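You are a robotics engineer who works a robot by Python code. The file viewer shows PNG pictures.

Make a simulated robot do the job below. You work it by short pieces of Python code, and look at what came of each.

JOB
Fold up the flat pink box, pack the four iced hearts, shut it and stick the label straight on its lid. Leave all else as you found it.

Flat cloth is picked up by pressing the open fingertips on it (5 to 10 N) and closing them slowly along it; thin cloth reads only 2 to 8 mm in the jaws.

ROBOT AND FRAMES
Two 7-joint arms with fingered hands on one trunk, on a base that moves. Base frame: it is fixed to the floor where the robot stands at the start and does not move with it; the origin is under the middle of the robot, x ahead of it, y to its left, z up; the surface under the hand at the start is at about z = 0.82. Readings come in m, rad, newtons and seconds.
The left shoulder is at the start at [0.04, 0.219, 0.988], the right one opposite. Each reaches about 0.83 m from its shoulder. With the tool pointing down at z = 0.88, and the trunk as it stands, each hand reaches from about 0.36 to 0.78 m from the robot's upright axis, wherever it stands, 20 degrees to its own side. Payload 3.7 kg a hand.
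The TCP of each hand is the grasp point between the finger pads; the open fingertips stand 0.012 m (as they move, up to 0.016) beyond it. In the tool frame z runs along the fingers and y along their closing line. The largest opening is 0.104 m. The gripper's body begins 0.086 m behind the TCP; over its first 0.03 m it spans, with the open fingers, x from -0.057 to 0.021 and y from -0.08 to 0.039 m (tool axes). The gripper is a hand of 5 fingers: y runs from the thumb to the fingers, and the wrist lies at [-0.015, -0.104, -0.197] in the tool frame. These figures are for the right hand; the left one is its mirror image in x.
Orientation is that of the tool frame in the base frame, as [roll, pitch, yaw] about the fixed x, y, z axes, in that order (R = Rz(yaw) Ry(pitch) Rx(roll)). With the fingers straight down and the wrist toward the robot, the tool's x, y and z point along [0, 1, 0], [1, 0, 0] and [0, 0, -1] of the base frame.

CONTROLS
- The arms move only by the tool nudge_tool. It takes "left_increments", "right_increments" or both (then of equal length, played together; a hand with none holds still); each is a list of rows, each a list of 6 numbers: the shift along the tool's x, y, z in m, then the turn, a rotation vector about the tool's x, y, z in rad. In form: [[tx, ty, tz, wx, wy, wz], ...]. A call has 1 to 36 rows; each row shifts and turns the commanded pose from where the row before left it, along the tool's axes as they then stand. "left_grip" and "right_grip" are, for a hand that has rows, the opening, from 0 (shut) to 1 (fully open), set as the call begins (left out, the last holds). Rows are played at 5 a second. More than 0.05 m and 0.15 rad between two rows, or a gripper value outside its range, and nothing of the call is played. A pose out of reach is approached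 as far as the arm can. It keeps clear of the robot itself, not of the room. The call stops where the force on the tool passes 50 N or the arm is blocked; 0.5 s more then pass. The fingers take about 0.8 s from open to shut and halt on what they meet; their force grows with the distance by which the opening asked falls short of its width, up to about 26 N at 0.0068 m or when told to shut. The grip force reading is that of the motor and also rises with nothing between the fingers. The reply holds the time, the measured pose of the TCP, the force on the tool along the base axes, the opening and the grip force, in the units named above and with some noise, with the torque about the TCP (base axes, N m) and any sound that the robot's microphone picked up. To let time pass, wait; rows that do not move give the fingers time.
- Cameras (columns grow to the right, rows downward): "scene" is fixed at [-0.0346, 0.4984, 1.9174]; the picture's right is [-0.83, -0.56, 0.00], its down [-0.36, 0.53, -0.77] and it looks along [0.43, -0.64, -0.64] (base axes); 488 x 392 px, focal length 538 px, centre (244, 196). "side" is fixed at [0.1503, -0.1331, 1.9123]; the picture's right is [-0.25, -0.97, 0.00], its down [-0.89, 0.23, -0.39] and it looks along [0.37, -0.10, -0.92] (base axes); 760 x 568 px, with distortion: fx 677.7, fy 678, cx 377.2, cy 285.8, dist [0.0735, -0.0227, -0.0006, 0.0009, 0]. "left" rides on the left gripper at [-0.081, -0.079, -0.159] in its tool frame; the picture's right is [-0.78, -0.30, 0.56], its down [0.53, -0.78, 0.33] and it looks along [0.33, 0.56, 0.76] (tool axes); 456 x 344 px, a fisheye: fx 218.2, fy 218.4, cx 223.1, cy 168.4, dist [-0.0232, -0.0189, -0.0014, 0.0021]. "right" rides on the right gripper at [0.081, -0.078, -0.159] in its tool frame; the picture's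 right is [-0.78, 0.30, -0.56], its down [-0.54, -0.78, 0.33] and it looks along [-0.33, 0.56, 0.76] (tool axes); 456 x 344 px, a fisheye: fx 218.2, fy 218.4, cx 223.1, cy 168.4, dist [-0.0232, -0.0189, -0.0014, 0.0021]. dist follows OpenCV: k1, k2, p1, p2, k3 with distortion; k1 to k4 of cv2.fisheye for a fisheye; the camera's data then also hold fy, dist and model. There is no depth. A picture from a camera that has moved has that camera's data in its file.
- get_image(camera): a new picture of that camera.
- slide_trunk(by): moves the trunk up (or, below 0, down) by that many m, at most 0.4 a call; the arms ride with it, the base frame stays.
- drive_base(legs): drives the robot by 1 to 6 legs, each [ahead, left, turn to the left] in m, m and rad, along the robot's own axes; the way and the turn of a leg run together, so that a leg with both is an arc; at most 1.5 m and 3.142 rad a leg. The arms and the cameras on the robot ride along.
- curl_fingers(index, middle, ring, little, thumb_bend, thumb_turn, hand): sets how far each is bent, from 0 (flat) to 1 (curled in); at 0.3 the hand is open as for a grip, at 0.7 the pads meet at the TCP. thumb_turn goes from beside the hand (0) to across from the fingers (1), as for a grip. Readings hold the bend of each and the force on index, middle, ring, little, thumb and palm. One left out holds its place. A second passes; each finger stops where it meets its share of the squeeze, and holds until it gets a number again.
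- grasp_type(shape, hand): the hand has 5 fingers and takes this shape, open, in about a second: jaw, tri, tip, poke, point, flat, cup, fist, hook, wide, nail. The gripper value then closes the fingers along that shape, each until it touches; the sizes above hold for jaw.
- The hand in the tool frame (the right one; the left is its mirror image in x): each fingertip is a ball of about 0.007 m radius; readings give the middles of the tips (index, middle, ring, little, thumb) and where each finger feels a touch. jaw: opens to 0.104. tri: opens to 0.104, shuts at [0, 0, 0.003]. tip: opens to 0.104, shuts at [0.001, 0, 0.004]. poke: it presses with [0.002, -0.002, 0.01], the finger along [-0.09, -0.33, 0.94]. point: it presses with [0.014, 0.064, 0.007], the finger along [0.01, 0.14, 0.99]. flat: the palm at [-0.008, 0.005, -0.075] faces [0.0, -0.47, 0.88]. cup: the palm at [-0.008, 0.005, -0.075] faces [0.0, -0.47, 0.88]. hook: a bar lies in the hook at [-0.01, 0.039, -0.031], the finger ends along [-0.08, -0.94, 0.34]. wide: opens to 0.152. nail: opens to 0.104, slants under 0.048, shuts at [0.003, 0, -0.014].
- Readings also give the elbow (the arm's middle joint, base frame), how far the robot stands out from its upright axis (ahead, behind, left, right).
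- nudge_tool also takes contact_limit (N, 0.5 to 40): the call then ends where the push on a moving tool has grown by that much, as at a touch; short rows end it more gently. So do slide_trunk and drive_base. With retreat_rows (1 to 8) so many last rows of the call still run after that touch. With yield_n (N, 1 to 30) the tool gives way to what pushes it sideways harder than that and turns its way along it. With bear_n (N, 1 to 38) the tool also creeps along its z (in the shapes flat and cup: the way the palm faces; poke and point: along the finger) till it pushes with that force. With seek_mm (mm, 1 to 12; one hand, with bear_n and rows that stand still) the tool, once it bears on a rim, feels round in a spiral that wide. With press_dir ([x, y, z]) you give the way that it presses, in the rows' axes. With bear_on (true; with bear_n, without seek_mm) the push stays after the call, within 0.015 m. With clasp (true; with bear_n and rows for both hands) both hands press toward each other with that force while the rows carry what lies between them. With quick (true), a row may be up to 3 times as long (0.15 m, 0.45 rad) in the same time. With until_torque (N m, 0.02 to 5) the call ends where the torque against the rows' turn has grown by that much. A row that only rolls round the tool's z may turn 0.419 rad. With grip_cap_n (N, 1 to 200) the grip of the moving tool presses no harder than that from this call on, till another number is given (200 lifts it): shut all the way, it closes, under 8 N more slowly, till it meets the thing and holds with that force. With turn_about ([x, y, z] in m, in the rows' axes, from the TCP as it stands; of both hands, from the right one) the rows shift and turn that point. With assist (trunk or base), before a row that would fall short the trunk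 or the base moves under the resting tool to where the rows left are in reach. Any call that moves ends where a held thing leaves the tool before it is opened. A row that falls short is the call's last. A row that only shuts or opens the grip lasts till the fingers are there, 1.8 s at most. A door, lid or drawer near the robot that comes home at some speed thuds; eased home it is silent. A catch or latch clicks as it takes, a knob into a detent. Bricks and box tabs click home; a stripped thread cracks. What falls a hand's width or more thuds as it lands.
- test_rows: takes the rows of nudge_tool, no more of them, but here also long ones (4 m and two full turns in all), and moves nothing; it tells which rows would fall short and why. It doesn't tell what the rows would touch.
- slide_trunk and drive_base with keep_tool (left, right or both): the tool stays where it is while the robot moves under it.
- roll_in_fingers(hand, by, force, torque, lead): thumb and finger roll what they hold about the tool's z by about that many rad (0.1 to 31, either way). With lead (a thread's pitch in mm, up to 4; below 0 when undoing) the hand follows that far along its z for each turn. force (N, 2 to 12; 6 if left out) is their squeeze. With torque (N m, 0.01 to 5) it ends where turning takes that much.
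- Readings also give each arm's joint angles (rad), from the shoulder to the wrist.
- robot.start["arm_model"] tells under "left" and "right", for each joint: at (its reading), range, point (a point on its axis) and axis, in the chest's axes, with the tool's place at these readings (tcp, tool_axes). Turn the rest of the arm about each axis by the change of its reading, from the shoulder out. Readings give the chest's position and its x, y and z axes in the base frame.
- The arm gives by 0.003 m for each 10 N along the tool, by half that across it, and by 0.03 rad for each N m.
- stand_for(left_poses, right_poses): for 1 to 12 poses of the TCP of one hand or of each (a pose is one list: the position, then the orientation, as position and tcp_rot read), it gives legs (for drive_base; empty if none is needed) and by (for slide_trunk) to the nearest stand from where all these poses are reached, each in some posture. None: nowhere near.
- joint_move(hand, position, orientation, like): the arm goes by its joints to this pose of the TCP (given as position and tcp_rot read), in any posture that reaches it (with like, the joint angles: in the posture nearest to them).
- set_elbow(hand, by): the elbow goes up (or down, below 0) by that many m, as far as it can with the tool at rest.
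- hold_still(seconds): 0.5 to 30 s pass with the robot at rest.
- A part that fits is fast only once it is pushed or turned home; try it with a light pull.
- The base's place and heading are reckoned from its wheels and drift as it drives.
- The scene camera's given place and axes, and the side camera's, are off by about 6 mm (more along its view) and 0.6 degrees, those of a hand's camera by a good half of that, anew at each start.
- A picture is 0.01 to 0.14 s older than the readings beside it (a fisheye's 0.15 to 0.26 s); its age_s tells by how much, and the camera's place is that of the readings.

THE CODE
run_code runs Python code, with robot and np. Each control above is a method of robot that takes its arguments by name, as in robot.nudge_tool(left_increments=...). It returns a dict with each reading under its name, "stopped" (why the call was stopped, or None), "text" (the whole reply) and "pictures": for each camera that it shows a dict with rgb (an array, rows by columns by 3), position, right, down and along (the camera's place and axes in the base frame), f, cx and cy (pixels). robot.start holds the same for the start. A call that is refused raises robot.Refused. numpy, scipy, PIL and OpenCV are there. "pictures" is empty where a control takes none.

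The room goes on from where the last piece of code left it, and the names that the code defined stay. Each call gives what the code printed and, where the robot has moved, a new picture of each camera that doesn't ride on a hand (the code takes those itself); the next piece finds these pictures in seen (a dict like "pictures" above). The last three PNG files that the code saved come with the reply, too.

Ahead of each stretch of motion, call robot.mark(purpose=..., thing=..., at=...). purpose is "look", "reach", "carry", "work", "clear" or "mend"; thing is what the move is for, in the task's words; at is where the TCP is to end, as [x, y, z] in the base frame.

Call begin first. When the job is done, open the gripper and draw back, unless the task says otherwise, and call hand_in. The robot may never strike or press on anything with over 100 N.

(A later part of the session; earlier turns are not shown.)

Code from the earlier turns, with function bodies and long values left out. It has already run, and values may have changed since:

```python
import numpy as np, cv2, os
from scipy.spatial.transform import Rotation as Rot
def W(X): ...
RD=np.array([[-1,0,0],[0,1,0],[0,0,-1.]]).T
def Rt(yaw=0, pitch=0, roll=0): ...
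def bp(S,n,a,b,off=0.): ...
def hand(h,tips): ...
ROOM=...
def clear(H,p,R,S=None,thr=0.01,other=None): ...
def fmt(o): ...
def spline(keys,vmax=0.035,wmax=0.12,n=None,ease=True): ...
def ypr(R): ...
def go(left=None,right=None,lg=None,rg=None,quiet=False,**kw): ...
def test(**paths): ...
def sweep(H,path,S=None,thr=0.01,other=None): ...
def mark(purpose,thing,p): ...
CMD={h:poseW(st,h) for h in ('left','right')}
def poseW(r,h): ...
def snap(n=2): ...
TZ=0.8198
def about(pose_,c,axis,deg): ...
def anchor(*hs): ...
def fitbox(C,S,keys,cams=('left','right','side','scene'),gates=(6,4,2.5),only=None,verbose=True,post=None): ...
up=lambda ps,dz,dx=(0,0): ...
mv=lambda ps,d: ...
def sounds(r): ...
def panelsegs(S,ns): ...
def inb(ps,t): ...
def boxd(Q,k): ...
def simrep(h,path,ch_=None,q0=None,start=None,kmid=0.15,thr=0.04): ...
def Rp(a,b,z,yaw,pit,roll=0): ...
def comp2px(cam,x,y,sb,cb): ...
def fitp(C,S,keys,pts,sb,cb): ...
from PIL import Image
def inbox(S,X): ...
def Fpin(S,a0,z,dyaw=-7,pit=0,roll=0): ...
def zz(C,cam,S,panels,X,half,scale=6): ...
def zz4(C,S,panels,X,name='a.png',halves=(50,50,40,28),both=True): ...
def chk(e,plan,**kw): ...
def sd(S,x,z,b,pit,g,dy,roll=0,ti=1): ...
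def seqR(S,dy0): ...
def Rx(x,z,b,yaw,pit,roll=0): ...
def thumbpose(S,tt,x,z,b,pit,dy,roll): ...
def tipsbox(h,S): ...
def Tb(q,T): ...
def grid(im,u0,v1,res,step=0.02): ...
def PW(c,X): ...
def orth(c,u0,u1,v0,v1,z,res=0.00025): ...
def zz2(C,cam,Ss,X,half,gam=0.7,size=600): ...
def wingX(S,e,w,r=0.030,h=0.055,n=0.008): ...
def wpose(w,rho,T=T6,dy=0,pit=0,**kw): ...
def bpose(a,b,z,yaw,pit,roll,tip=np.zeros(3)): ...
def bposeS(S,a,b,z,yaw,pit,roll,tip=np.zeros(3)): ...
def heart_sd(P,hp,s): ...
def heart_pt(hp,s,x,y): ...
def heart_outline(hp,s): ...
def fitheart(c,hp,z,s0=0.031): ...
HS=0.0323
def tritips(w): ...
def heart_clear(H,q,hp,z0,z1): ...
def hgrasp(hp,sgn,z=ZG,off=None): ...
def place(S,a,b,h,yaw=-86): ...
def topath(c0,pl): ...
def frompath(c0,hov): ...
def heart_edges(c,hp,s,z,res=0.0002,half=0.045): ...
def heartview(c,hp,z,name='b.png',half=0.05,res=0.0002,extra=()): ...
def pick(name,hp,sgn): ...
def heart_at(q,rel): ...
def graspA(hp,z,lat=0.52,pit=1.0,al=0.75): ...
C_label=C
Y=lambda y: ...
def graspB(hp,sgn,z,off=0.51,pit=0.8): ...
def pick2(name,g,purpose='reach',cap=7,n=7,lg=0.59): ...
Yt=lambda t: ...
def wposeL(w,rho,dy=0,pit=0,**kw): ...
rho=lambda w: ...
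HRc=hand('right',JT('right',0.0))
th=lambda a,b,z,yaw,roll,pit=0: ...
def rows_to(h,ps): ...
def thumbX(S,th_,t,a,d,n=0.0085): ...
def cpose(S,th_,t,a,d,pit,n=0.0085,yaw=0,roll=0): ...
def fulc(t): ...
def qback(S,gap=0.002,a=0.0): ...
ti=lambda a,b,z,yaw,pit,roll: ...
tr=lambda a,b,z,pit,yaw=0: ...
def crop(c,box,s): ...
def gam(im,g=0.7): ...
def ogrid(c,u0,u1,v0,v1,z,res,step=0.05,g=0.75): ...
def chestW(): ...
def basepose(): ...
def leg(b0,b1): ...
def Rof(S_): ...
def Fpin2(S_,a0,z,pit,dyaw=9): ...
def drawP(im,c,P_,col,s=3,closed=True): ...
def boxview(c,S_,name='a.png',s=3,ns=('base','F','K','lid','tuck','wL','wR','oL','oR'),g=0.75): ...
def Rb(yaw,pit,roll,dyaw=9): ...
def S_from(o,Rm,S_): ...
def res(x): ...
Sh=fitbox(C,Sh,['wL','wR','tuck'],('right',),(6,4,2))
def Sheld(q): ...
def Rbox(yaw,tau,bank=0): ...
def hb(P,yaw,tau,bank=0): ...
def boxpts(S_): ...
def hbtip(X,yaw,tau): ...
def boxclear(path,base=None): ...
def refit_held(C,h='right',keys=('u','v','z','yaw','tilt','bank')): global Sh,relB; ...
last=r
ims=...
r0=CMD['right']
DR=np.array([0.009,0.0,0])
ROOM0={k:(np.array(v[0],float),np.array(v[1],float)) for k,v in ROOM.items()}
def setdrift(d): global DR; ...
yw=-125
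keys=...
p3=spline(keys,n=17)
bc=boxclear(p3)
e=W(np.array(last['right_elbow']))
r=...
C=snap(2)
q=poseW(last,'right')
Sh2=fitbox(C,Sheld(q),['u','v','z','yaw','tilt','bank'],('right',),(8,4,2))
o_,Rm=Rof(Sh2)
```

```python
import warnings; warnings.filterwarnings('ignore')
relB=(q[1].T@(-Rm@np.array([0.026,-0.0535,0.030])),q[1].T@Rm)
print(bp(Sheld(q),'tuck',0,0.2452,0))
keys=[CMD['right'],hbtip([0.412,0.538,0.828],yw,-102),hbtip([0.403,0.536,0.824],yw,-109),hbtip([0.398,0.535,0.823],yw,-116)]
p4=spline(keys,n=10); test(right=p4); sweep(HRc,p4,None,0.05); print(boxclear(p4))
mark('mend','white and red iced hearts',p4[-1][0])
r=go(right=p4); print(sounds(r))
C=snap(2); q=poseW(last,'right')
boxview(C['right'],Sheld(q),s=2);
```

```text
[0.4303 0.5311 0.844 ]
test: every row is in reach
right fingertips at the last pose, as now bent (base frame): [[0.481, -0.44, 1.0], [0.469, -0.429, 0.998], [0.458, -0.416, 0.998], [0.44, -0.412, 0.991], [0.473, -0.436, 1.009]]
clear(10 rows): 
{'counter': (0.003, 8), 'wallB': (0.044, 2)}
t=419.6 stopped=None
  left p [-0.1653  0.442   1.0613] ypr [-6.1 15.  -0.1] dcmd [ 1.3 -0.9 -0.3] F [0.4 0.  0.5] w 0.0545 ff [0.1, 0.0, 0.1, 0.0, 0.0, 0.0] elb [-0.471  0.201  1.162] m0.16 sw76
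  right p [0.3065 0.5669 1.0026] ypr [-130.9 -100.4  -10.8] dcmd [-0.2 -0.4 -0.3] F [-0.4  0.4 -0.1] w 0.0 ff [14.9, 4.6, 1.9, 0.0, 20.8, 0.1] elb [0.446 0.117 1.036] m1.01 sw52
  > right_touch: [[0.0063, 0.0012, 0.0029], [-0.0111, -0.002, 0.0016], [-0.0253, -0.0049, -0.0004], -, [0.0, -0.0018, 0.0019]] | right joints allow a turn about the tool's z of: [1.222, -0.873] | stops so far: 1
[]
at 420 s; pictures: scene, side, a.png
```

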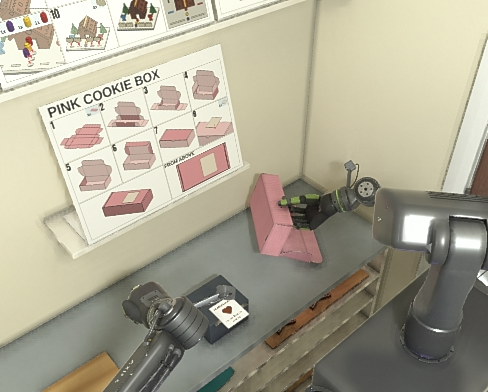

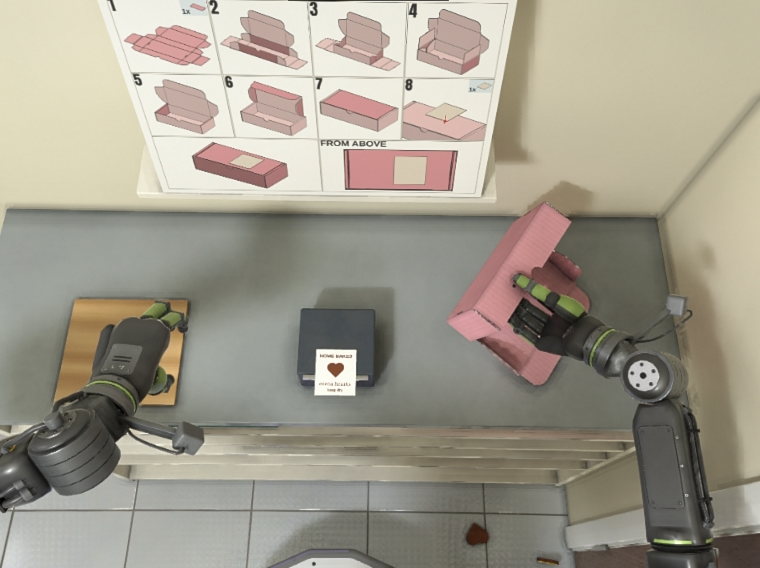

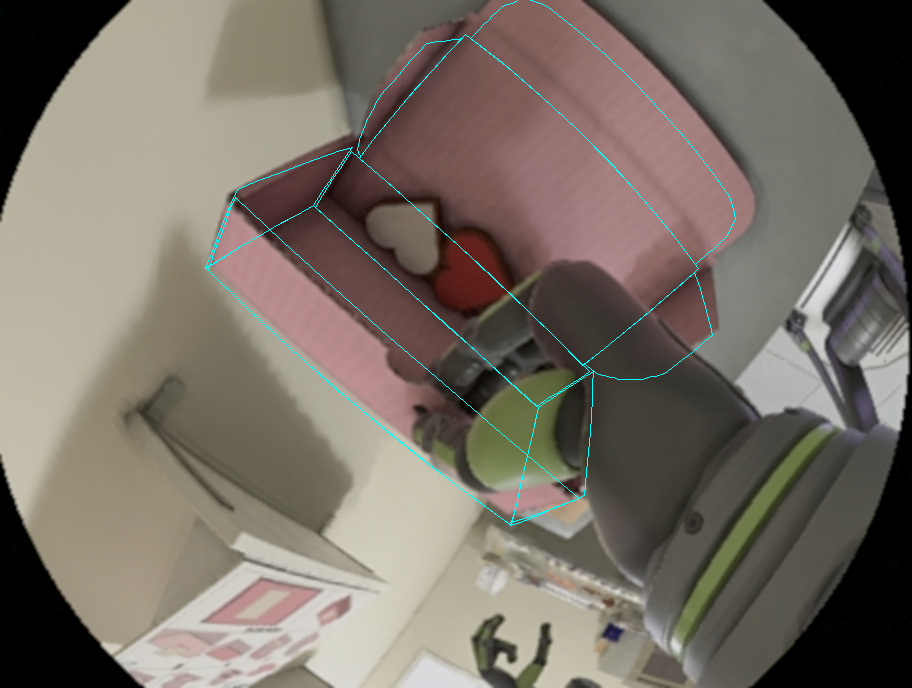

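```python
def tauof(Rm): return -90-np.degrees(np.arcsin(-Rm[2,2]))
def refit(C,q,cams=('right',)):
    global relB
    S_=fitbox(C,Sheld(q),['u','v','z','yaw','tilt','bank'],cams,(8,4,2)); o_,Rm=Rof(S_)
    print('tau',tauof(Rm),'lag',Rot.from_matrix(Rm.T@q[1]@RD.T).as_euler('ZXY',degrees=True),'tip',bp(S_,'tuck',0,0.2452,0))
    relB=(q[1].T@(-Rm@np.array([0.026,-0.0535,0.030])),q[1].T@Rm); return S_
S_=refit(C,q)
keys=[CMD['right'],hbtip([0.400,0.535,0.825],yw,-116),hbtip([0.390,0.537,0.823],yw,-123)]
p4=spline(keys,n=9); test(right=p4); sweep(HRc,p4,None,0.06); o=simrep('right',p4,thr=0.1); print(o[-1][3],boxclear(p4))
r=go(right=p4); print(sounds(r))
C=snap(2); q=poseW(last,'right')
boxview(C['right'],Sheld(q),s=2);
```

```text
{'u': 0.2822, 'v': 0.617, 'yaw': 55.7, 'F': 86.8, 'K': 90.6, 'lid': -8.0, 'eKL': 90.0, 'eKR': 90.0, 'eFL': 90.0, 'oL': 90.0, 'sL': 90.0, 'iL': 90.0, 'eFR': 90.0, 'z': 0.964, 'tilt': -66.1, 'bank': -180.2, 'wR': 63.7, 'oR': 90.0, 'wL': 90.7, 'sR': 90.0, 'iR': 90.0, 'tuck': 3.0} med 0.13 {'right': (231, 709)}
tau -113.89984531555646 lag [12.1201 14.3155  1.7929] tip [0.4056 0.5336 0.8244]
test: every row is in reach
right fingertips at the last pose, as now bent (base frame): [[0.468, -0.448, 1.01], [0.455, -0.434, 1.009], [0.445, -0.423, 1.008], [0.429, -0.417, 1.0], [0.46, -0.445, 1.02]]
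clear(9 rows): 
right margin 0.87@8 links: wallR:83@8 frame:82@8 | end elbow [0.388 0.113 0.98 ] q [ 0.3   0.57  0.17  1.44  1.57 -1.14  1.87]
[0.4638 0.39   1.0423] {'counter': (0.003, 6), 'wallB': (0.058, 3)}
t=421.9 stopped=None
  left p [-0.1653  0.442   1.0613] ypr [-6.1 15.  -0.1] dcmd [ 1.3 -0.9 -0.3] F [-0.3  1.1 -0.1] w 0.0545 ff [0.0, 0.0, 0.0, 0.1, 0.0, 0.1] elb [-0.471  0.201  1.162] m0.16 sw76
  right p [0.3171 0.5552 1.0118] ypr [-133.6 -109.7   -9.5] dcmd [-0.1 -1.  -1.1] F [-0.4  0.1 -0.3] w 0.0 ff [14.9, 4.8, 1.7, 0.0, 20.8, 0.1] elb [0.437 0.099 1.014] m1.04 sw48
  > right_touch: [[0.0072, 0.0008, 0.0033], [-0.0105, -0.0025, 0.0013], [-0.0267, -0.0054, -0.0003], -, [-0.0008, -0.0019, 0.0015]] | right joints allow a turn about the tool's z of: [1.222, -2.618] | stops so far: 1
[]
at 422 s; pictures: scene, side, a.png
```

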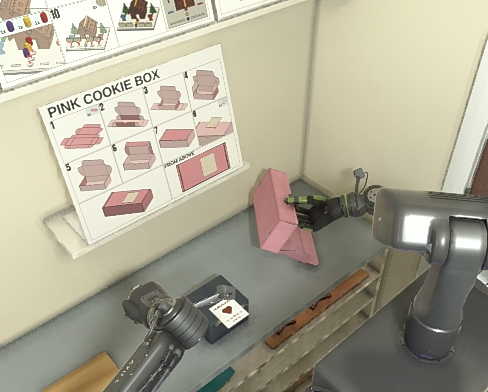

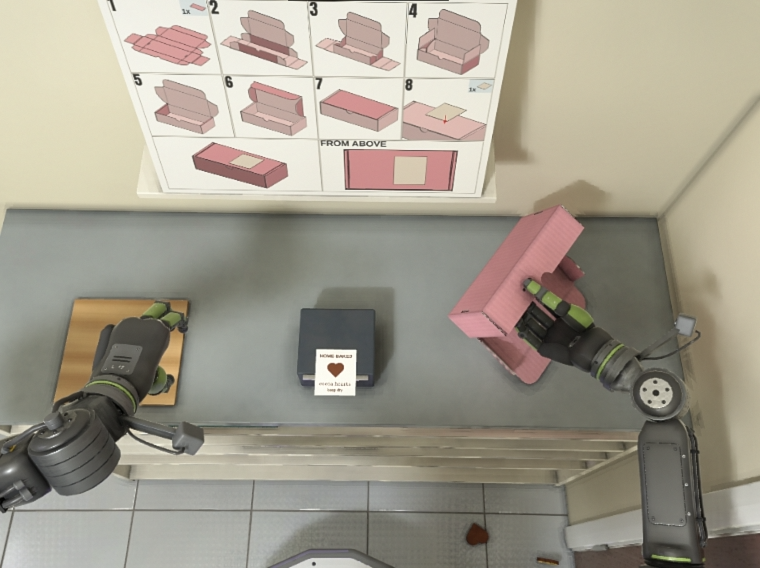

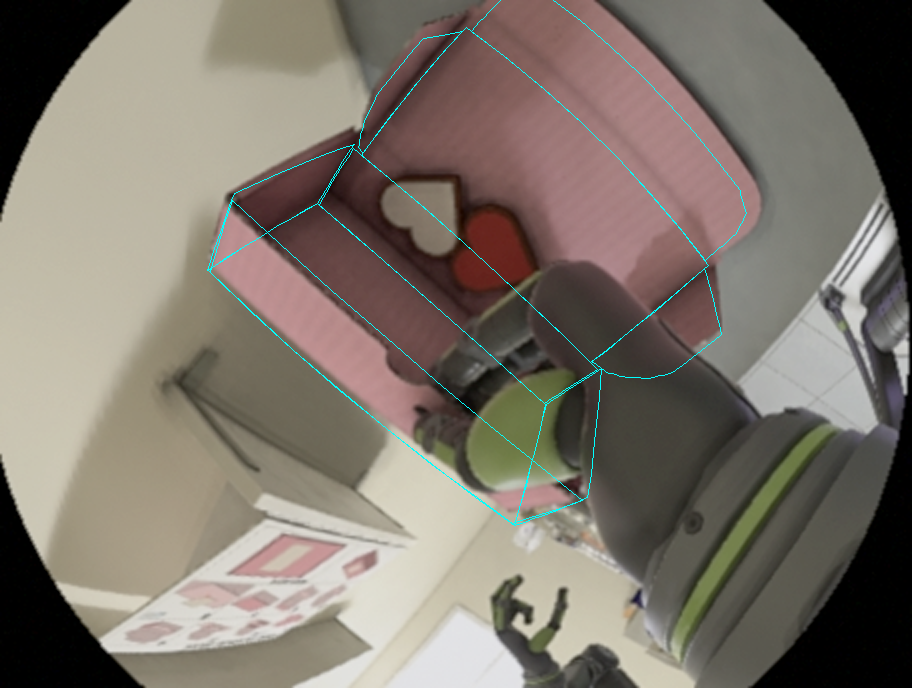

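```python
C=snap(2)
S_=Sheld(q)
for i in range(2): S_=fitbox(C,S_,['u','v','z','yaw','tilt','bank','lid'],('right',),(14,8,4,2))
o_,Rm=Rof(S_); print('tau',tauof(Rm),'lag',Rot.from_matrix(Rm.T@q[1]@RD.T).as_euler('ZXY',degrees=True),'tip',bp(S_,'tuck',0,0.2452,0),inbox(S_,q[0]))
boxview(C['right'],S_,s=2); boxview(C['scene'],S_,'b.png',s=3);
```

```text
{'u': 0.2919, 'v': 0.6078, 'yaw': 50.4, 'F': 86.8, 'K': 90.6, 'lid': -12.0, 'eKL': 90.0, 'eKR': 90.0, 'eFL': 90.0, 'oL': 90.0, 'sL': 90.0, 'iL': 90.0, 'eFR': 90.0, 'z': 0.9768, 'tilt': -64.4, 'bank': -181.5, 'wR': 63.7, 'oR': 90.0, 'wL': 90.7, 'sR': 90.0, 'iR': 90.0, 'tuck': 3.0} med 0.11 {'right': (256, 798)}
{'u': 0.2916, 'v': 0.6083, 'yaw': 50.2, 'F': 86.8, 'K': 90.6, 'lid': -13.3, 'eKL': 90.0, 'eKR': 90.0, 'eFL': 90.0, 'oL': 90.0, 'sL': 90.0, 'iL': 90.0, 'eFR': 90.0, 'z': 0.9764, 'tilt': -65.3, 'bank': -181.4, 'wR': 63.7, 'oR': 90.0, 'wL': 90.7, 'sR': 90.0, 'iR': 90.0, 'tuck': 3.0} med 0.11 {'right': (259, 798)}
tau -114.69213357447515 lag [10.1003  5.5222  0.8868] tip [0.4018 0.5226 0.8237] [ 0.0253 -0.0545  0.0332]
at 422 s; pictures: a.png, b.png
```

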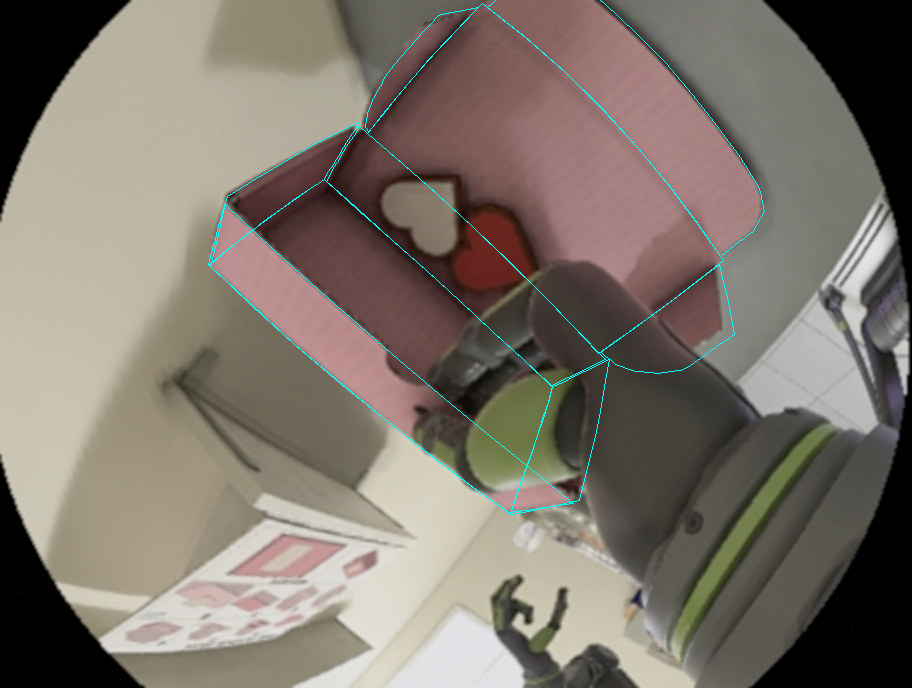

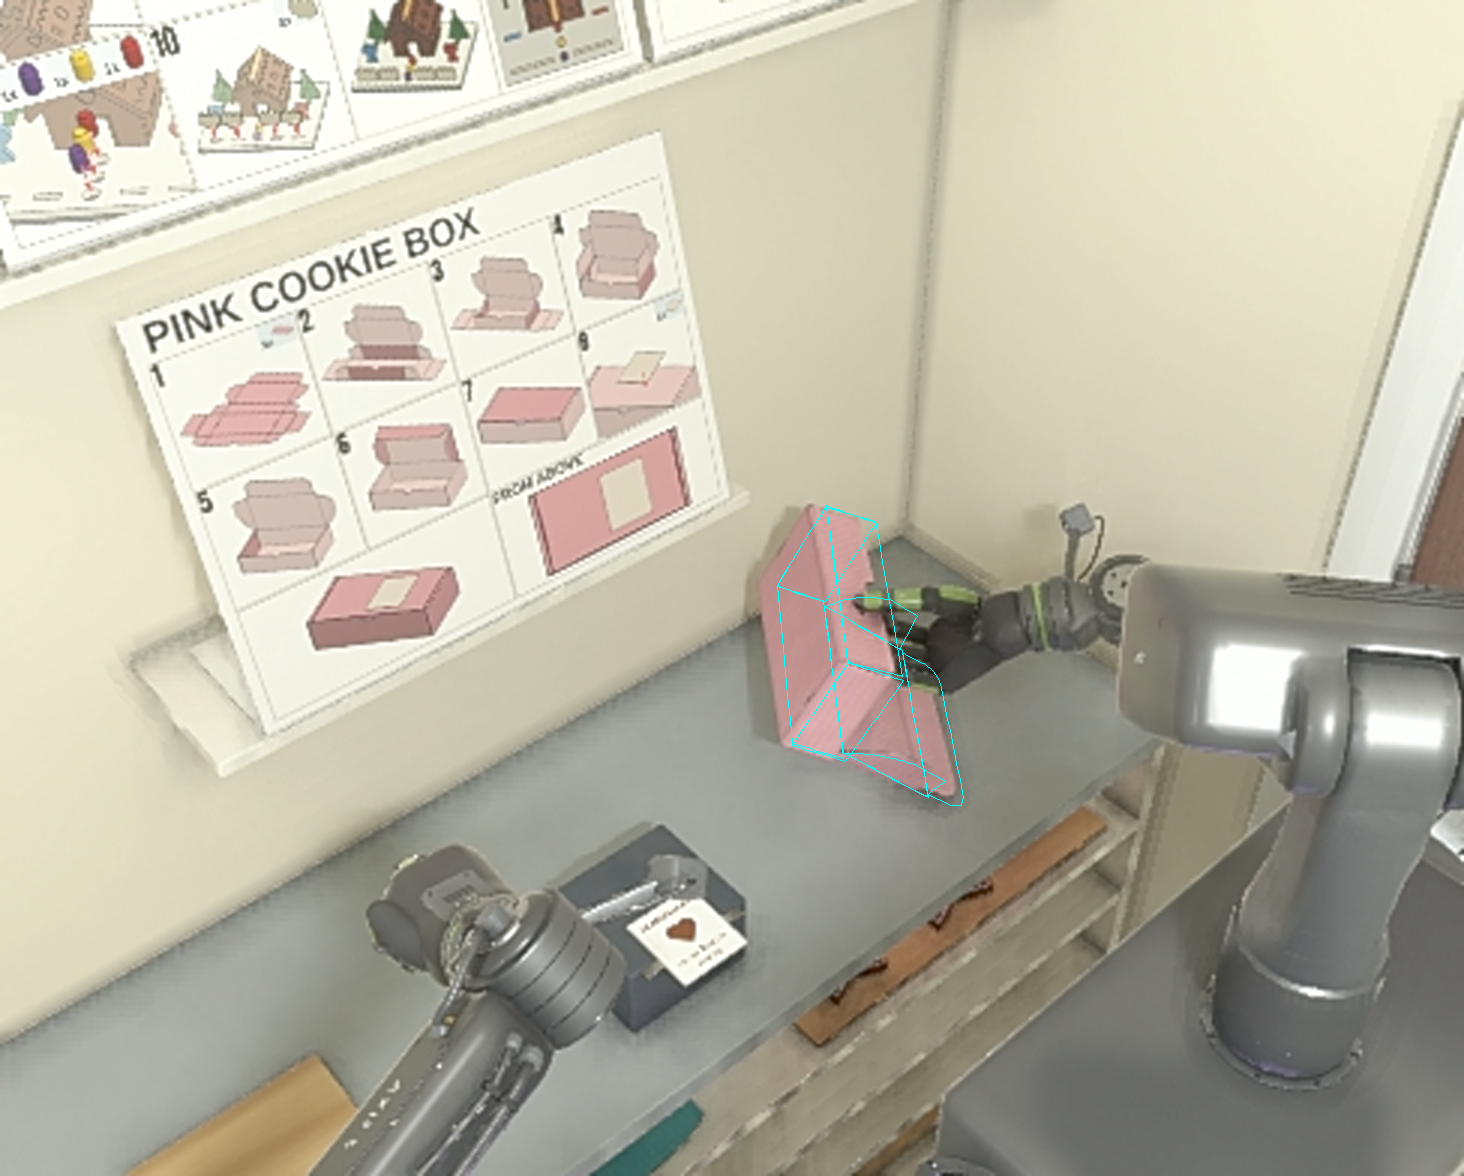

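```python
Sh['lid']=-13.; relB=(q[1].T@(o_-q[0]),q[1].T@Rm)
hin=bp(S_,'K',0,0.1008,0); ax=Rm[:,0]; print(hin)
q0=CMD['right']
keys=[q0]+[mv(about(q0,hin,ax,-d),np.array([-0.012,0.008,-0.012])*d/15) for d in (7.5,15)]
p4=spline(keys,n=10); test(right=p4); sweep(HRc,p4,None,0.06); o=simrep('right',p4,thr=0.1); print(o[-1][3],boxclear(p4),ypr(p4[-1][1]))
r=go(right=p4); print(sounds(r))
C=snap(2); q=poseW(last,'right')
boxview(C['right'],Sheld(q),s=2);
```

```text
[0.3104 0.5942 0.9095]
test: every row is in reach
right fingertips at the last pose, as now bent (base frame): [[0.458, -0.454, 0.988], [0.448, -0.44, 0.987], [0.437, -0.428, 0.986], [0.422, -0.421, 0.975], [0.448, -0.451, 0.996]]
clear(10 rows): wallR/cam:58@9
right margin 0.78@9 links: wallR:74@9 frame:74@0 counter:91@9 | end elbow [0.342 0.12  0.955] q [ 0.3   0.38  0.35  1.24  1.74 -1.22  1.54]
[0.4727 0.3823 0.9618] {'counter': (0.0, 1)} [-135.5468 -124.6661   -7.9846]
t=424.2 stopped=None
  left p [-0.1656  0.442   1.0612] ypr [-6.1 15.  -0.1] dcmd [ 1.  -0.9 -0.4] F [-1.1  0.3  0.1] w 0.0545 ff [0.0, 0.0, 0.0, 0.1, 0.0, 0.0] elb [-0.471  0.201  1.162] m0.16 sw76
  right p [0.3237 0.5479 0.9891] ypr [-135.9 -124.9   -7.8] dcmd [-1.8 -0.3 -0.8] F [ 0.3 -0.2  0.2] w 0.0 ff [14.9, 4.2, 1.3, 0.0, 20.7, 0.0] elb [0.39  0.101 0.976] m0.82 sw36
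  > right_touch: [[0.007, 0.0013, 0.0044], [-0.0101, -0.0017, 0.0022], [-0.027, -0.0051, 0.0003], -, [0.0003, -0.0014, 0.0028]] | right joints allow a turn about the tool's z of: [0.873, -2.094] | stops so far: 1
[]
at 424 s; pictures: scene, side, a.png
```

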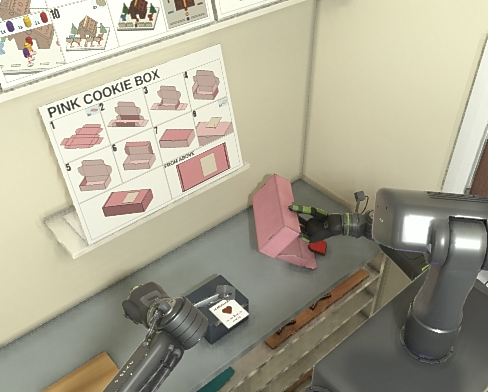

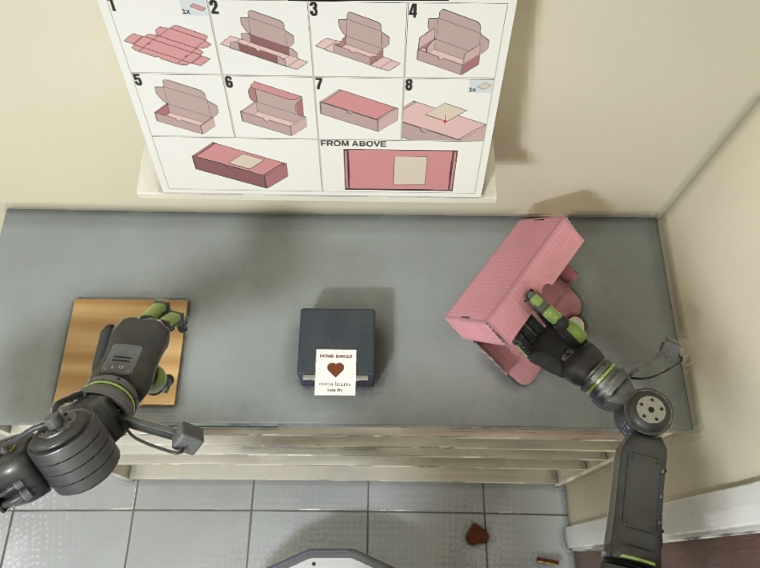

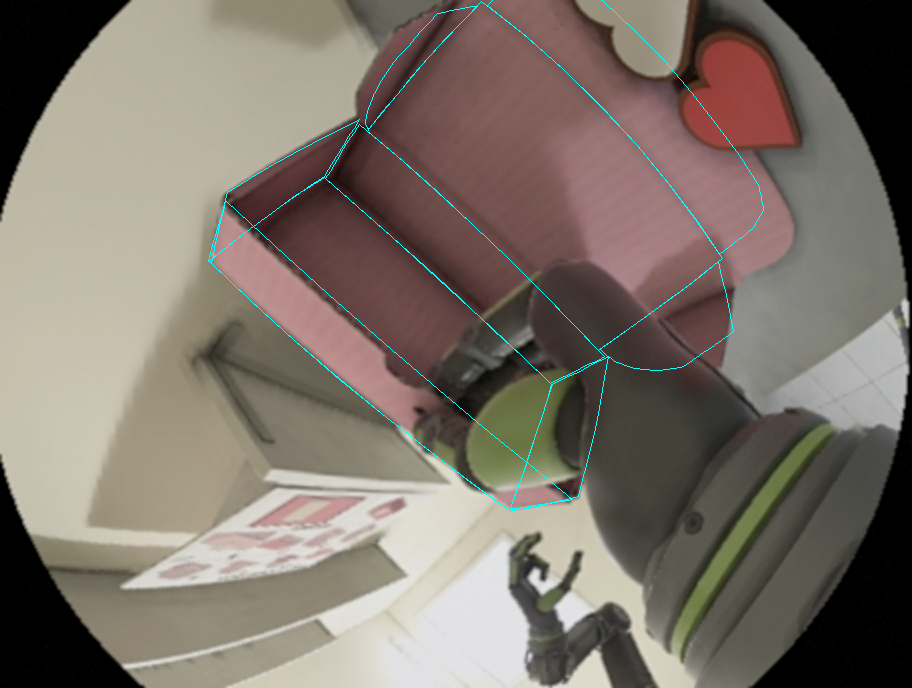

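```python
S_=dict(Sheld(q),lid=0.)
for i in range(2): S_=fitbox(C,S_,['u','v','z','yaw','tilt','bank','lid'],('right',),(14,8,4,2))
o_,Rm=Rof(S_); print('tau',tauof(Rm),'tip',bp(S_,'tuck',0,0.2452,0),boxpts(S_).max(0))
q0=CMD['right']
keys=[q0,mv(q0,np.array([-0.025,0.010,0.001])),mv(q0,np.array([-0.048,0.016,0.008]))]
p5=spline(keys,n=7); test(right=p5)
mark('mend','white and red iced hearts',p5[-1][0])
r=go(right=p5); print(sounds(r))
C=snap(2); q=poseW(last,'right')
Image.fromarray(gam(C['right']['rgb'])).resize((912,688),Image.BICUBIC).save('a.png')
```

```text
{'u': 0.2946, 'v': 0.603, 'yaw': 48.7, 'F': 86.8, 'K': 90.6, 'lid': -2.3, 'eKL': 90.0, 'eKR': 90.0, 'eFL': 90.0, 'oL': 90.0, 'sL': 90.0, 'iL': 90.0, 'eFR': 90.0, 'z': 0.9658, 'tilt': -54.2, 'bank': 179.8, 'wR': 63.7, 'oR': 90.0, 'wL': 90.7, 'sR': 90.0, 'iR': 90.0, 'tuck': 3.0} med 0.16 {'right': (251, 650)}
{'u': 0.2954, 'v': 0.6022, 'yaw': 47.6, 'F': 86.8, 'K': 90.6, 'lid': -4.6, 'eKL': 90.0, 'eKR': 90.0, 'eFL': 90.0, 'oL': 90.0, 'sL': 90.0, 'iL': 90.0, 'eFR': 90.0, 'z': 0.9654, 'tilt': -54.6, 'bank': 180.1, 'wR': 63.7, 'oR': 90.0, 'wL': 90.7, 'sR': 90.0, 'iR': 90.0, 'tuck': 3.0} med 0.13 {'right': (253, 650)}
tau -125.39993798299268 tip [0.3865 0.5186 0.8055] [0.4428 0.7001 1.0075]
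test: every row is in reach
right fingertips at the last pose, as now bent (base frame): [[0.485, -0.411, 0.998], [0.475, -0.397, 0.995], [0.464, -0.385, 0.994], [0.449, -0.378, 0.983], [0.475, -0.409, 1.005]]
t=426.0 stopped=None
  left p [-0.1657  0.442   1.0612] ypr [-6.1 15.  -0.1] dcmd [ 0.9 -0.9 -0.4] F [-0.4 -0.4 -0.1] w 0.0545 ff [0.0, 0.1, 0.1, 0.0, 0.0, 0.0] elb [-0.471  0.201  1.162] m0.16 sw76
  right p [0.2771 0.5633 0.9965] ypr [-135.8 -124.9   -7.8] dcmd [-0.3 -1.  -1.4] F [-0.3 -0.4  0.2] w 0.0 ff [14.7, 5.3, 1.6, 0.0, 21.5, 0.0] elb [0.374 0.109 0.966] m0.90 sw34
  > right_touch: [[0.0069, 0.0007, 0.004], [-0.0087, -0.0024, 0.0028], [-0.0267, -0.0059, -0.0002], -, [0.0005, -0.0032, 0.002]] | right joints allow a turn about the tool's z of: [1.047, -2.269] | stops so far: 1
[]
at 426 s; pictures: scene, side, a.png
```

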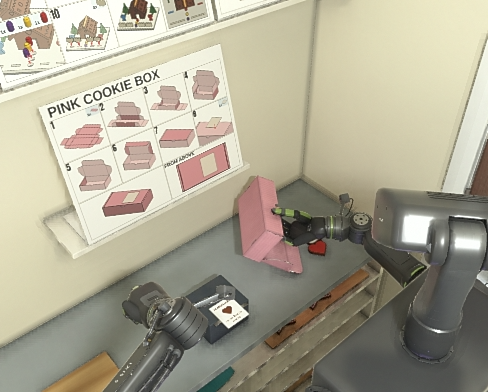

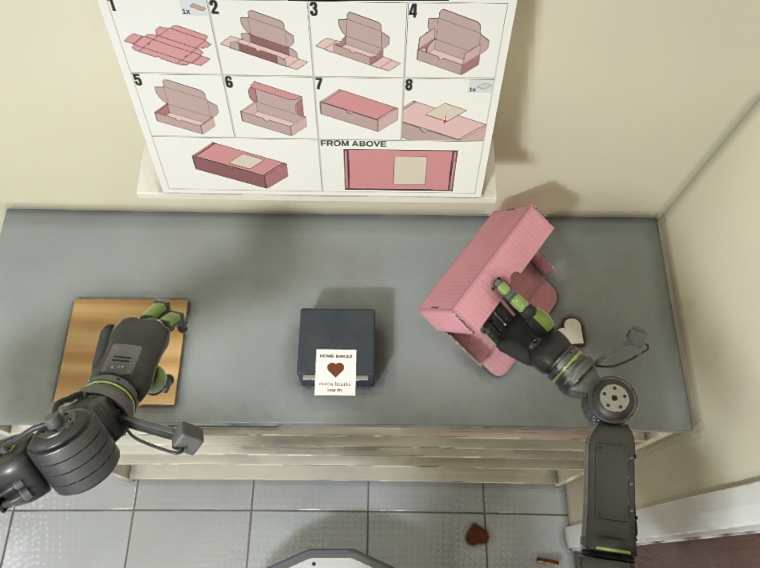

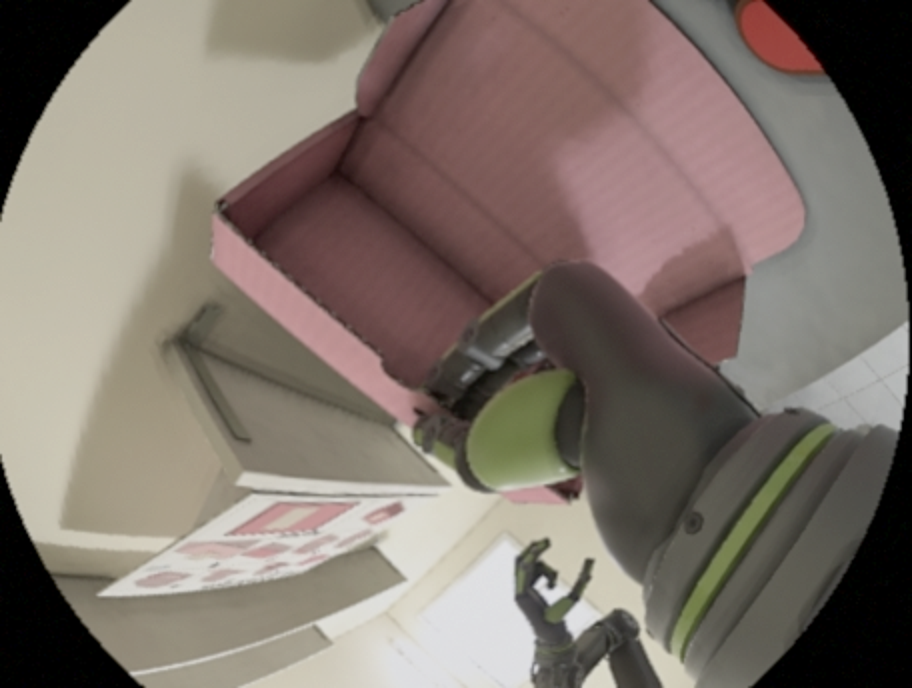

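```python
Sh['lid']=-3.
def setlag(dy,lag,bank=0.):
    global relB
    M=Rot.from_euler('ZXY',[dy,lag,bank],degrees=True).as_matrix()@RD      # hand in box frame
    relB=(M.T@(-np.array([0.026,-0.0535,0.030])),M.T)
setlag(11,6)
q0=CMD['right']
keys=[q0,hb([0.282,0.552,1.012],-128,-108),hb([0.305,0.525,0.985],-122,-72),hb([0.322,0.485,0.95],-105,-32),hb([0.305,0.455,0.925],-55,-8),hb([0.280,0.438,0.90],-12,-3),hb([0.274,0.434,0.876],0,-1)]
p6=spline(keys,vmax=0.04,wmax=0.13); print(len(p6)); test(right=p6); sweep(HRc,p6,None,0.05); simrep('right',p6,thr=0.08); print(boxclear(p6[2:]))
print([round(float(boxpts(Sheld(q)).min(0)[2]-TZ),3) for q in p6])
```

```text
33
test: every row is in reach
right fingertips at the last pose, as now bent (base frame): [[0.357, -0.367, 0.873], [0.355, -0.383, 0.874], [0.351, -0.4, 0.877], [0.351, -0.415, 0.889], [0.346, -0.372, 0.873]]
clear(33 rows): counter/index:46@32 counter/middle:46@32 counter/thumb:46@32
right margin -0.17@15 links:  | end elbow [0.462 0.067 1.035] q [ 0.17  0.91 -0.39  2.03  0.62 -1.04  0.47]
{'counter': (0.025, 30), 'ledge': (0.043, 23), 'disp': (0.046, 30)}
[-0.003, 0.014, 0.03, 0.046, 0.061, 0.074, 0.066, 0.059, 0.053, 0.048, 0.046, 0.045, 0.046, 0.048, 0.05, 0.052, 0.055, 0.057, 0.06, 0.061, 0.063, 0.062, 0.061, 0.058, 0.056, 0.054, 0.052, 0.051, 0.049, 0.046, 0.04, 0.03, 0.024]
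at 426 s; pictures: scene, side
```

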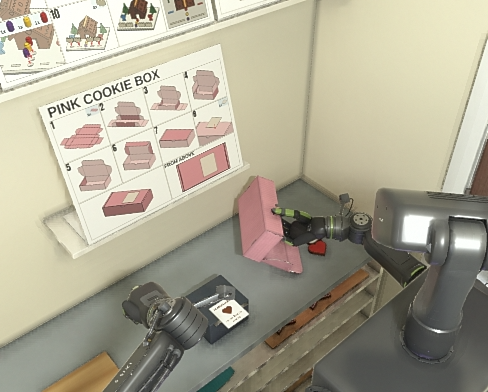

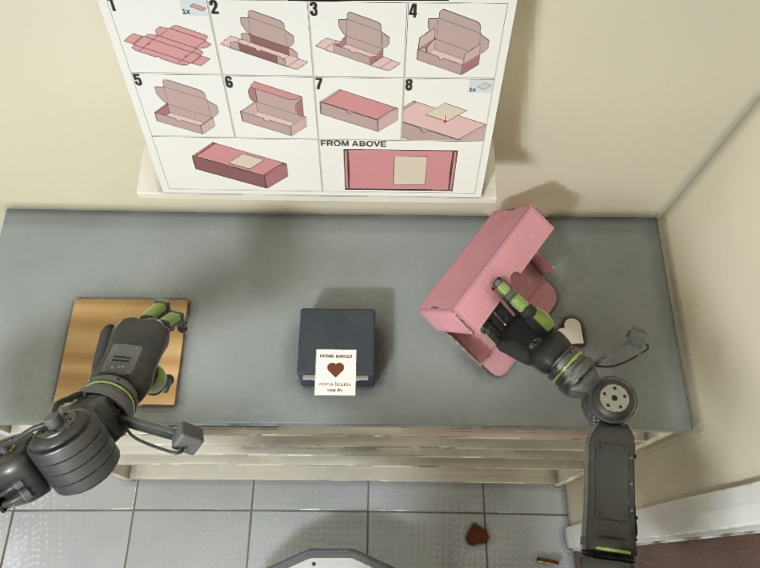

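```python
mark('mend','fallen pink box',p6[-1][0]-[0,0,0.025])
r=go(right=p6); print(sounds(r))
C=snap(2); q=poseW(last,'right')
S_=Sheld(q)
for i in range(2): S_=fitbox(C,S_,['u','v','z','yaw','tilt','bank','lid'],('right','left'),(14,8,4,2))
S_=fitbox(C,S_,['wL','wR','tuck','F'],('right','left'),(8,4,2))
o_,Rm=Rof(S_); print('lag',Rot.from_matrix(Rm.T@q[1]@RD.T).as_euler('ZXY',degrees=True),inbox(S_,q[0]),boxpts(S_).min(0))
boxview(C['right'],S_,s=2);
```

```text
t=433.0 stopped=None
  left p [-0.1654  0.442   1.0613] ypr [-6.1 15.  -0.1] dcmd [ 1.2 -0.9 -0.3] F [0.1 0.2 0.5] w 0.0545 ff [0.0, 0.0, 0.1, 0.0, 0.0, 0.1] elb [-0.472  0.204  1.162] m0.16 sw76
  right p [0.2722 0.4329 0.8752] ypr [11.1  5.2 -0.5] dcmd [-1.8 -1.1 -0.8] F [ 0.8  0.8 -0.3] w 0.0 ff [14.6, 5.2, 2.2, 0.1, 21.9, 0.0] elb [0.506 0.121 1.145] m0.47 sw93
  > right_touch: [[0.0075, 0.0012, 0.0029], [-0.0105, -0.0009, 0.0008], [-0.027, -0.0039, -0.0012], -, [-0.0002, -0.002, 0.0031]] | right joints allow a turn about the tool's z of: [2.269, -0.349] | stops so far: 1
[]
{'u': 0.2444, 'v': 0.4839, 'yaw': 1.5, 'F': 86.8, 'K': 90.6, 'lid': -10.5, 'eKL': 90.0, 'eKR': 90.0, 'eFL': 90.0, 'oL': 90.0, 'sL': 90.0, 'iL': 90.0, 'eFR': 90.0, 'z': 0.8373, 'tilt': -3.7, 'bank': -1.4, 'wR': 63.7, 'oR': 90.0, 'wL': 90.7, 'sR': 90.0, 'iR': 90.0, 'tuck': 3.0} med 0.34 {'right': (310, 472), 'left': (123, 551)}
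{'u': 0.2444, 'v': 0.4839, 'yaw': 1.5, 'F': 86.8, 'K': 90.6, 'lid': -10.5, 'eKL': 90.0, 'eKR': 90.0, 'eFL': 90.0, 'oL': 90.0, 'sL': 90.0, 'iL': 90.0, 'eFR': 90.0, 'z': 0.8373, 'tilt': -3.7, 'bank': -1.5, 'wR': 63.7, 'oR': 90.0, 'wL': 90.7, 'sR': 90.0, 'iR': 90.0, 'tuck': 3.0} med 0.34 {'right': (310, 472), 'left': (123, 551)}
{'u': 0.2444, 'v': 0.4839, 'yaw': 1.5, 'F': 86.6, 'K': 90.6, 'lid': -10.5, 'eKL': 90.0, 'eKR': 90.0, 'eFL': 90.0, 'oL': 90.0, 'sL': 90.0, 'iL': 90.0, 'eFR': 90.0, 'z': 0.8373, 'tilt': -3.7, 'bank': -1.5, 'wR': 75.4, 'oR': 90.0, 'wL': 91.7, 'sR': 90.0, 'iR': 90.0, 'tuck': 3.9} med 0.3 {'right': (335, 472), 'left': (125, 551)}
lag [9.3849 9.1437 1.3953] [ 0.0273 -0.054   0.0338] [0.1376 0.4296 0.8312]
at 433 s; pictures: scene, side, a.png
```

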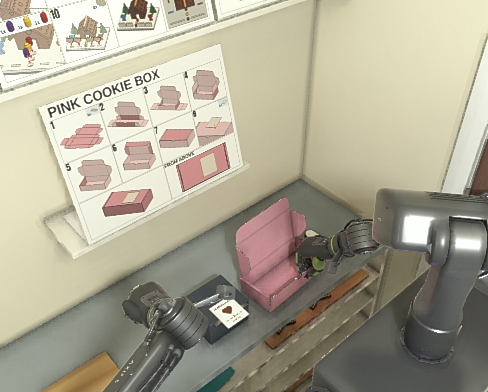

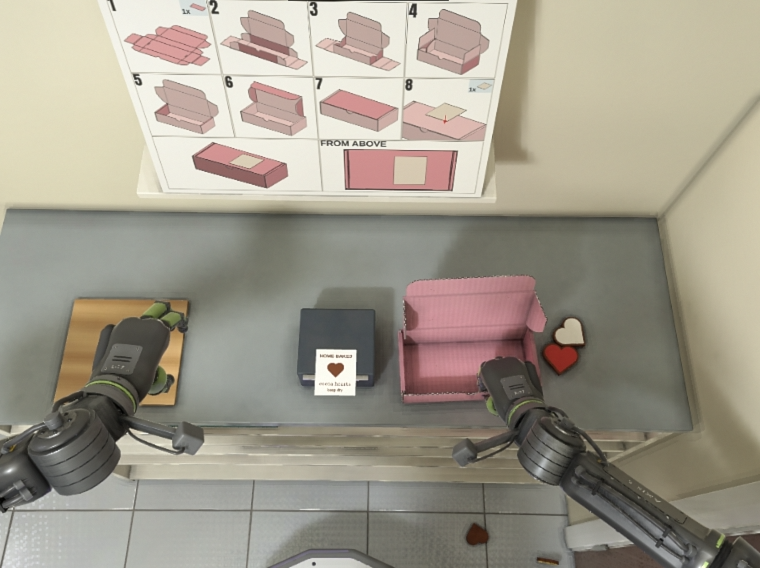

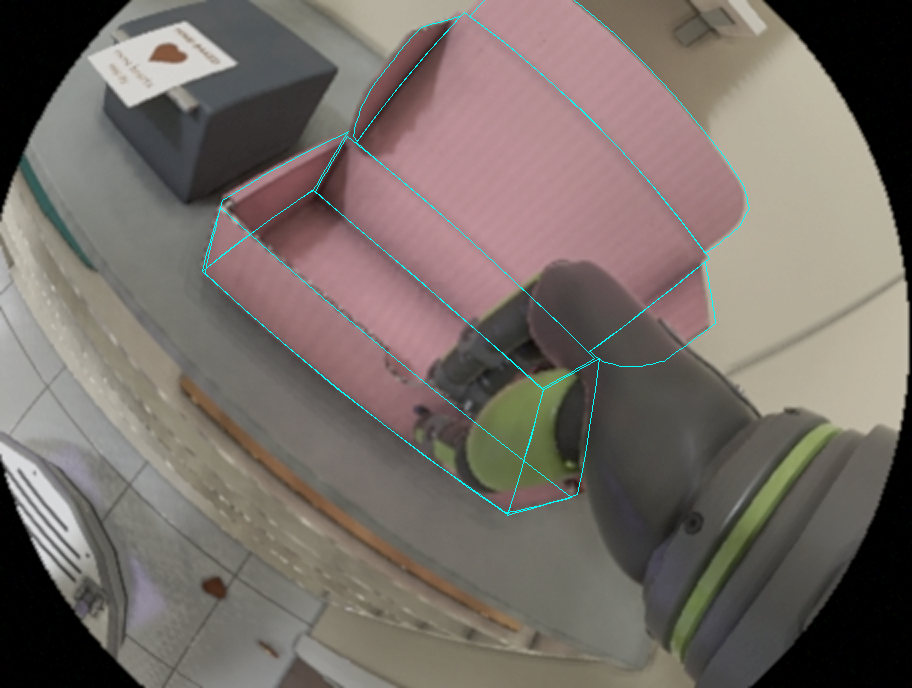

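```python
xr,e=fitheart(C['side'],[0.385,0.505,90],0.8299); xw,e2=fitheart(C['side'],[0.402,0.555,135],0.8299); print(xr,e,xw,e2)
hpR=xr[:3]+[DR[0],DR[1],0]; hpW=xw[:3]+[DR[0],DR[1],0]
heartview(C['side'],xr[:3],0.8299,'b.png',half=0.09,res=0.0003,extra=((xw[:3],(0,255,0)),))
def tritipsR(w):
    T=tritips(w).copy(); T[:,0]*=-1; return T
HT_R=hand('right',tritipsR(0.06))
def graspAny(hp,k,z,off=0.51,pit=0.8,al=0.75):
    # k: 0 fingers on lobe 1, 1 fingers on lobe 2, 2 thumb on lobe 1, 3 thumb on lobe 2
    c=heart_pt(hp,HS,al,off) if k%2==0 else heart_pt(hp,HS,off,al)
    return (np.array([c[0],c[1],z]),Rt(hp[2]-135+90*k,pit,0))
Sb=dict(S_,z=0.8206,tilt=0.,bank=0.,yaw=0.,v=0.482,F=88.5)
for u in (0.244,0.232,0.222):
    g=graspAny(hpR,1,TZ+0.0122); g2=graspAny(hpW,0,TZ+0.0122)
    print(u,ypr(g[1]),fmt(clear(HT_R,*g,dict(Sb,u=u),0.02)),heart_clear(HT_R,g,hpW,TZ,TZ+0.01),'|',ypr(g2[1]),fmt(clear(HT_R,*g2,dict(Sb,u=u),0.02)))
```

```text
[ 0.3957  0.5109 80.4821  0.0283] 0.5212042369548489 [  0.4155   0.553  137.7321   0.0302] 0.2749272360353626
0.244 [35.4821  0.8    -0.    ] K/index:10 K/index1:10 base/index:15 counter/index:2 counter/middle:2 counter/thumb:2 eKR/index:10 eKR/index1:10 iR/index:13 iR/index1:12 lid/index:16 lid/index1:16 oR/index:8 oR/index1:8 sR/index:12 sR/index1:9 wR/index:17 wR/index1:16 wR/palm:20 (np.float64(0.00569603399811214), np.str_('middle')) | [ 2.7321  0.8    -0.    ] counter/index:2 counter/middle:2 counter/thumb:2
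0.232 [35.4821  0.8    -0.    ] counter/index:2 counter/middle:2 counter/thumb:2 oR/index:18 oR/index1:18 sR/index1:20 (np.float64(0.00569603399811214), np.str_('middle')) | [ 2.7321  0.8    -0.    ] counter/index:2 counter/middle:2 counter/thumb:2
0.222 [35.4821  0.8    -0.    ] counter/index:2 counter/middle:2 counter/thumb:2 (np.float64(0.00569603399811214), np.str_('middle')) | [ 2.7321  0.8    -0.    ] counter/index:2 counter/middle:2 counter/thumb:2
at 433 s; pictures: b.png
```

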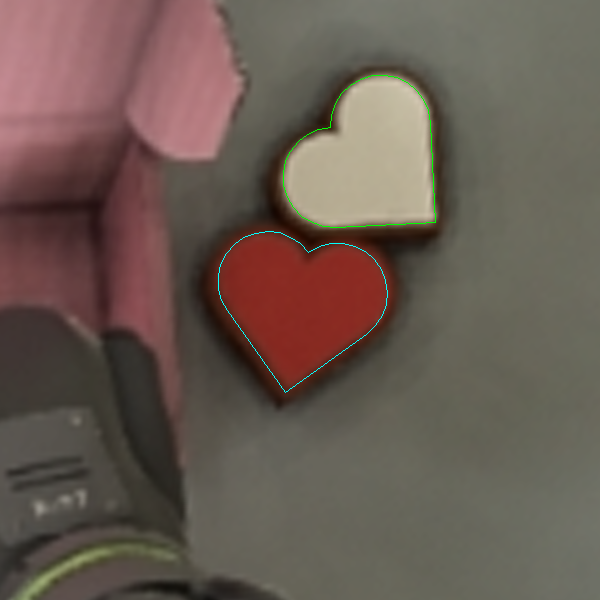

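```python
q0=CMD['right']; R1=Rt(10,4,0)
tgt=(np.array([q0[0][0]-0.006,q0[0][1]-0.001,0.8206+0.0338]),R1)
mark('mend','fallen pink box',tgt[0])
r=go(right=spline([q0,up(tgt,0.006)],n=3),quiet=True)
r=go(right=spline([CMD['right'],up(tgt,-0.003)],n=3,ease=False),contact_limit=2.5)
anchor('right'); p,R=poseW(last,'right'); c0=(p,CMD['right'][1])
C=snap(2); S=dict(S_,z=0.8206,tilt=0.,bank=0.,u=0.238,v=0.483)
Sx=fitbox(C,S,['u','v','yaw','lid','tilt','z'],('right',),(6,3,2)); print(inbox(Sx,p))
```

```text
t=434.0 stopped=None
  right p [0.2671 0.4322 0.8602] ypr [9.9 4.3 0.1] dcmd [-0.9 -0.8 -0.2] F [ 0.7 -0.4  0.3] w 0.0 ff [14.8, 5.0, 1.9, 0.0, 22.0, 0.1] elb [0.502 0.124 1.139] m0.49 sw92
  > right_touch: [[0.007, 0.0007, 0.0032], [-0.0101, -0.0006, 0.0016], [-0.0268, -0.0034, -0.0007], -, [-0.0003, -0.0019, 0.0025]] | right joints allow a turn about the tool's z of: [2.269, -0.349] | stops so far: 1
t=435.3 stopped=stopped in row 3 (right hand): the force on the tool changed by as much as was asked; the commanded pose now lies on the row's line, as far along as the tool got
  left p [-0.1654  0.4421  1.0612] ypr [-6.1 15.  -0.1] dcmd [ 1.1 -0.8 -0.4] F [ 0.5 -0.5 -0.6] w 0.0545 ff [0.0, 0.1, 0.1, 0.0, 0.1, 0.1] elb [-0.472  0.204  1.162] m0.16 sw76
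  right p [0.2662 0.4328 0.8539] ypr [10.   4.3 -0.1] dcmd [-1.8 -0.2  2.5] F [ 0.3 -0.7  0.2] w 0.0 ff [14.3, 5.3, 2.2, 0.0, 21.9, 0.0] elb [0.5   0.125 1.132] m0.51 sw92
  > right_touch: [[0.0065, 0.0008, 0.0026], [-0.0108, -0.0001, 0.0022], [-0.0271, -0.0036, 0.0001], -, [-0.0003, -0.0026, 0.0017]] | right joints allow a turn about the tool's z of: [2.269, -0.349] | stops so far: 1 | stopped in row 3 (right hand): the force on the tool changed by as much as was asked; the commanded pose now lies on the row's line, as far along as the tool got
{'u': 0.2375, 'v': 0.486, 'yaw': 1.3, 'F': 86.6, 'K': 90.6, 'lid': -9.7, 'eKL': 90.0, 'eKR': 90.0, 'eFL': 90.0, 'oL': 90.0, 'sL': 90.0, 'iL': 90.0, 'eFR': 90.0, 'z': 0.8204, 'tilt': 1.7, 'bank': 0.0, 'wR': 75.4, 'oR': 90.0, 'wL': 91.7, 'sR': 90.0, 'iR': 90.0, 'tuck': 3.9} med 0.35 {'right': (322, 561)}
[ 0.0275 -0.0528  0.0351]
at 435 s; pictures: scene, side
```

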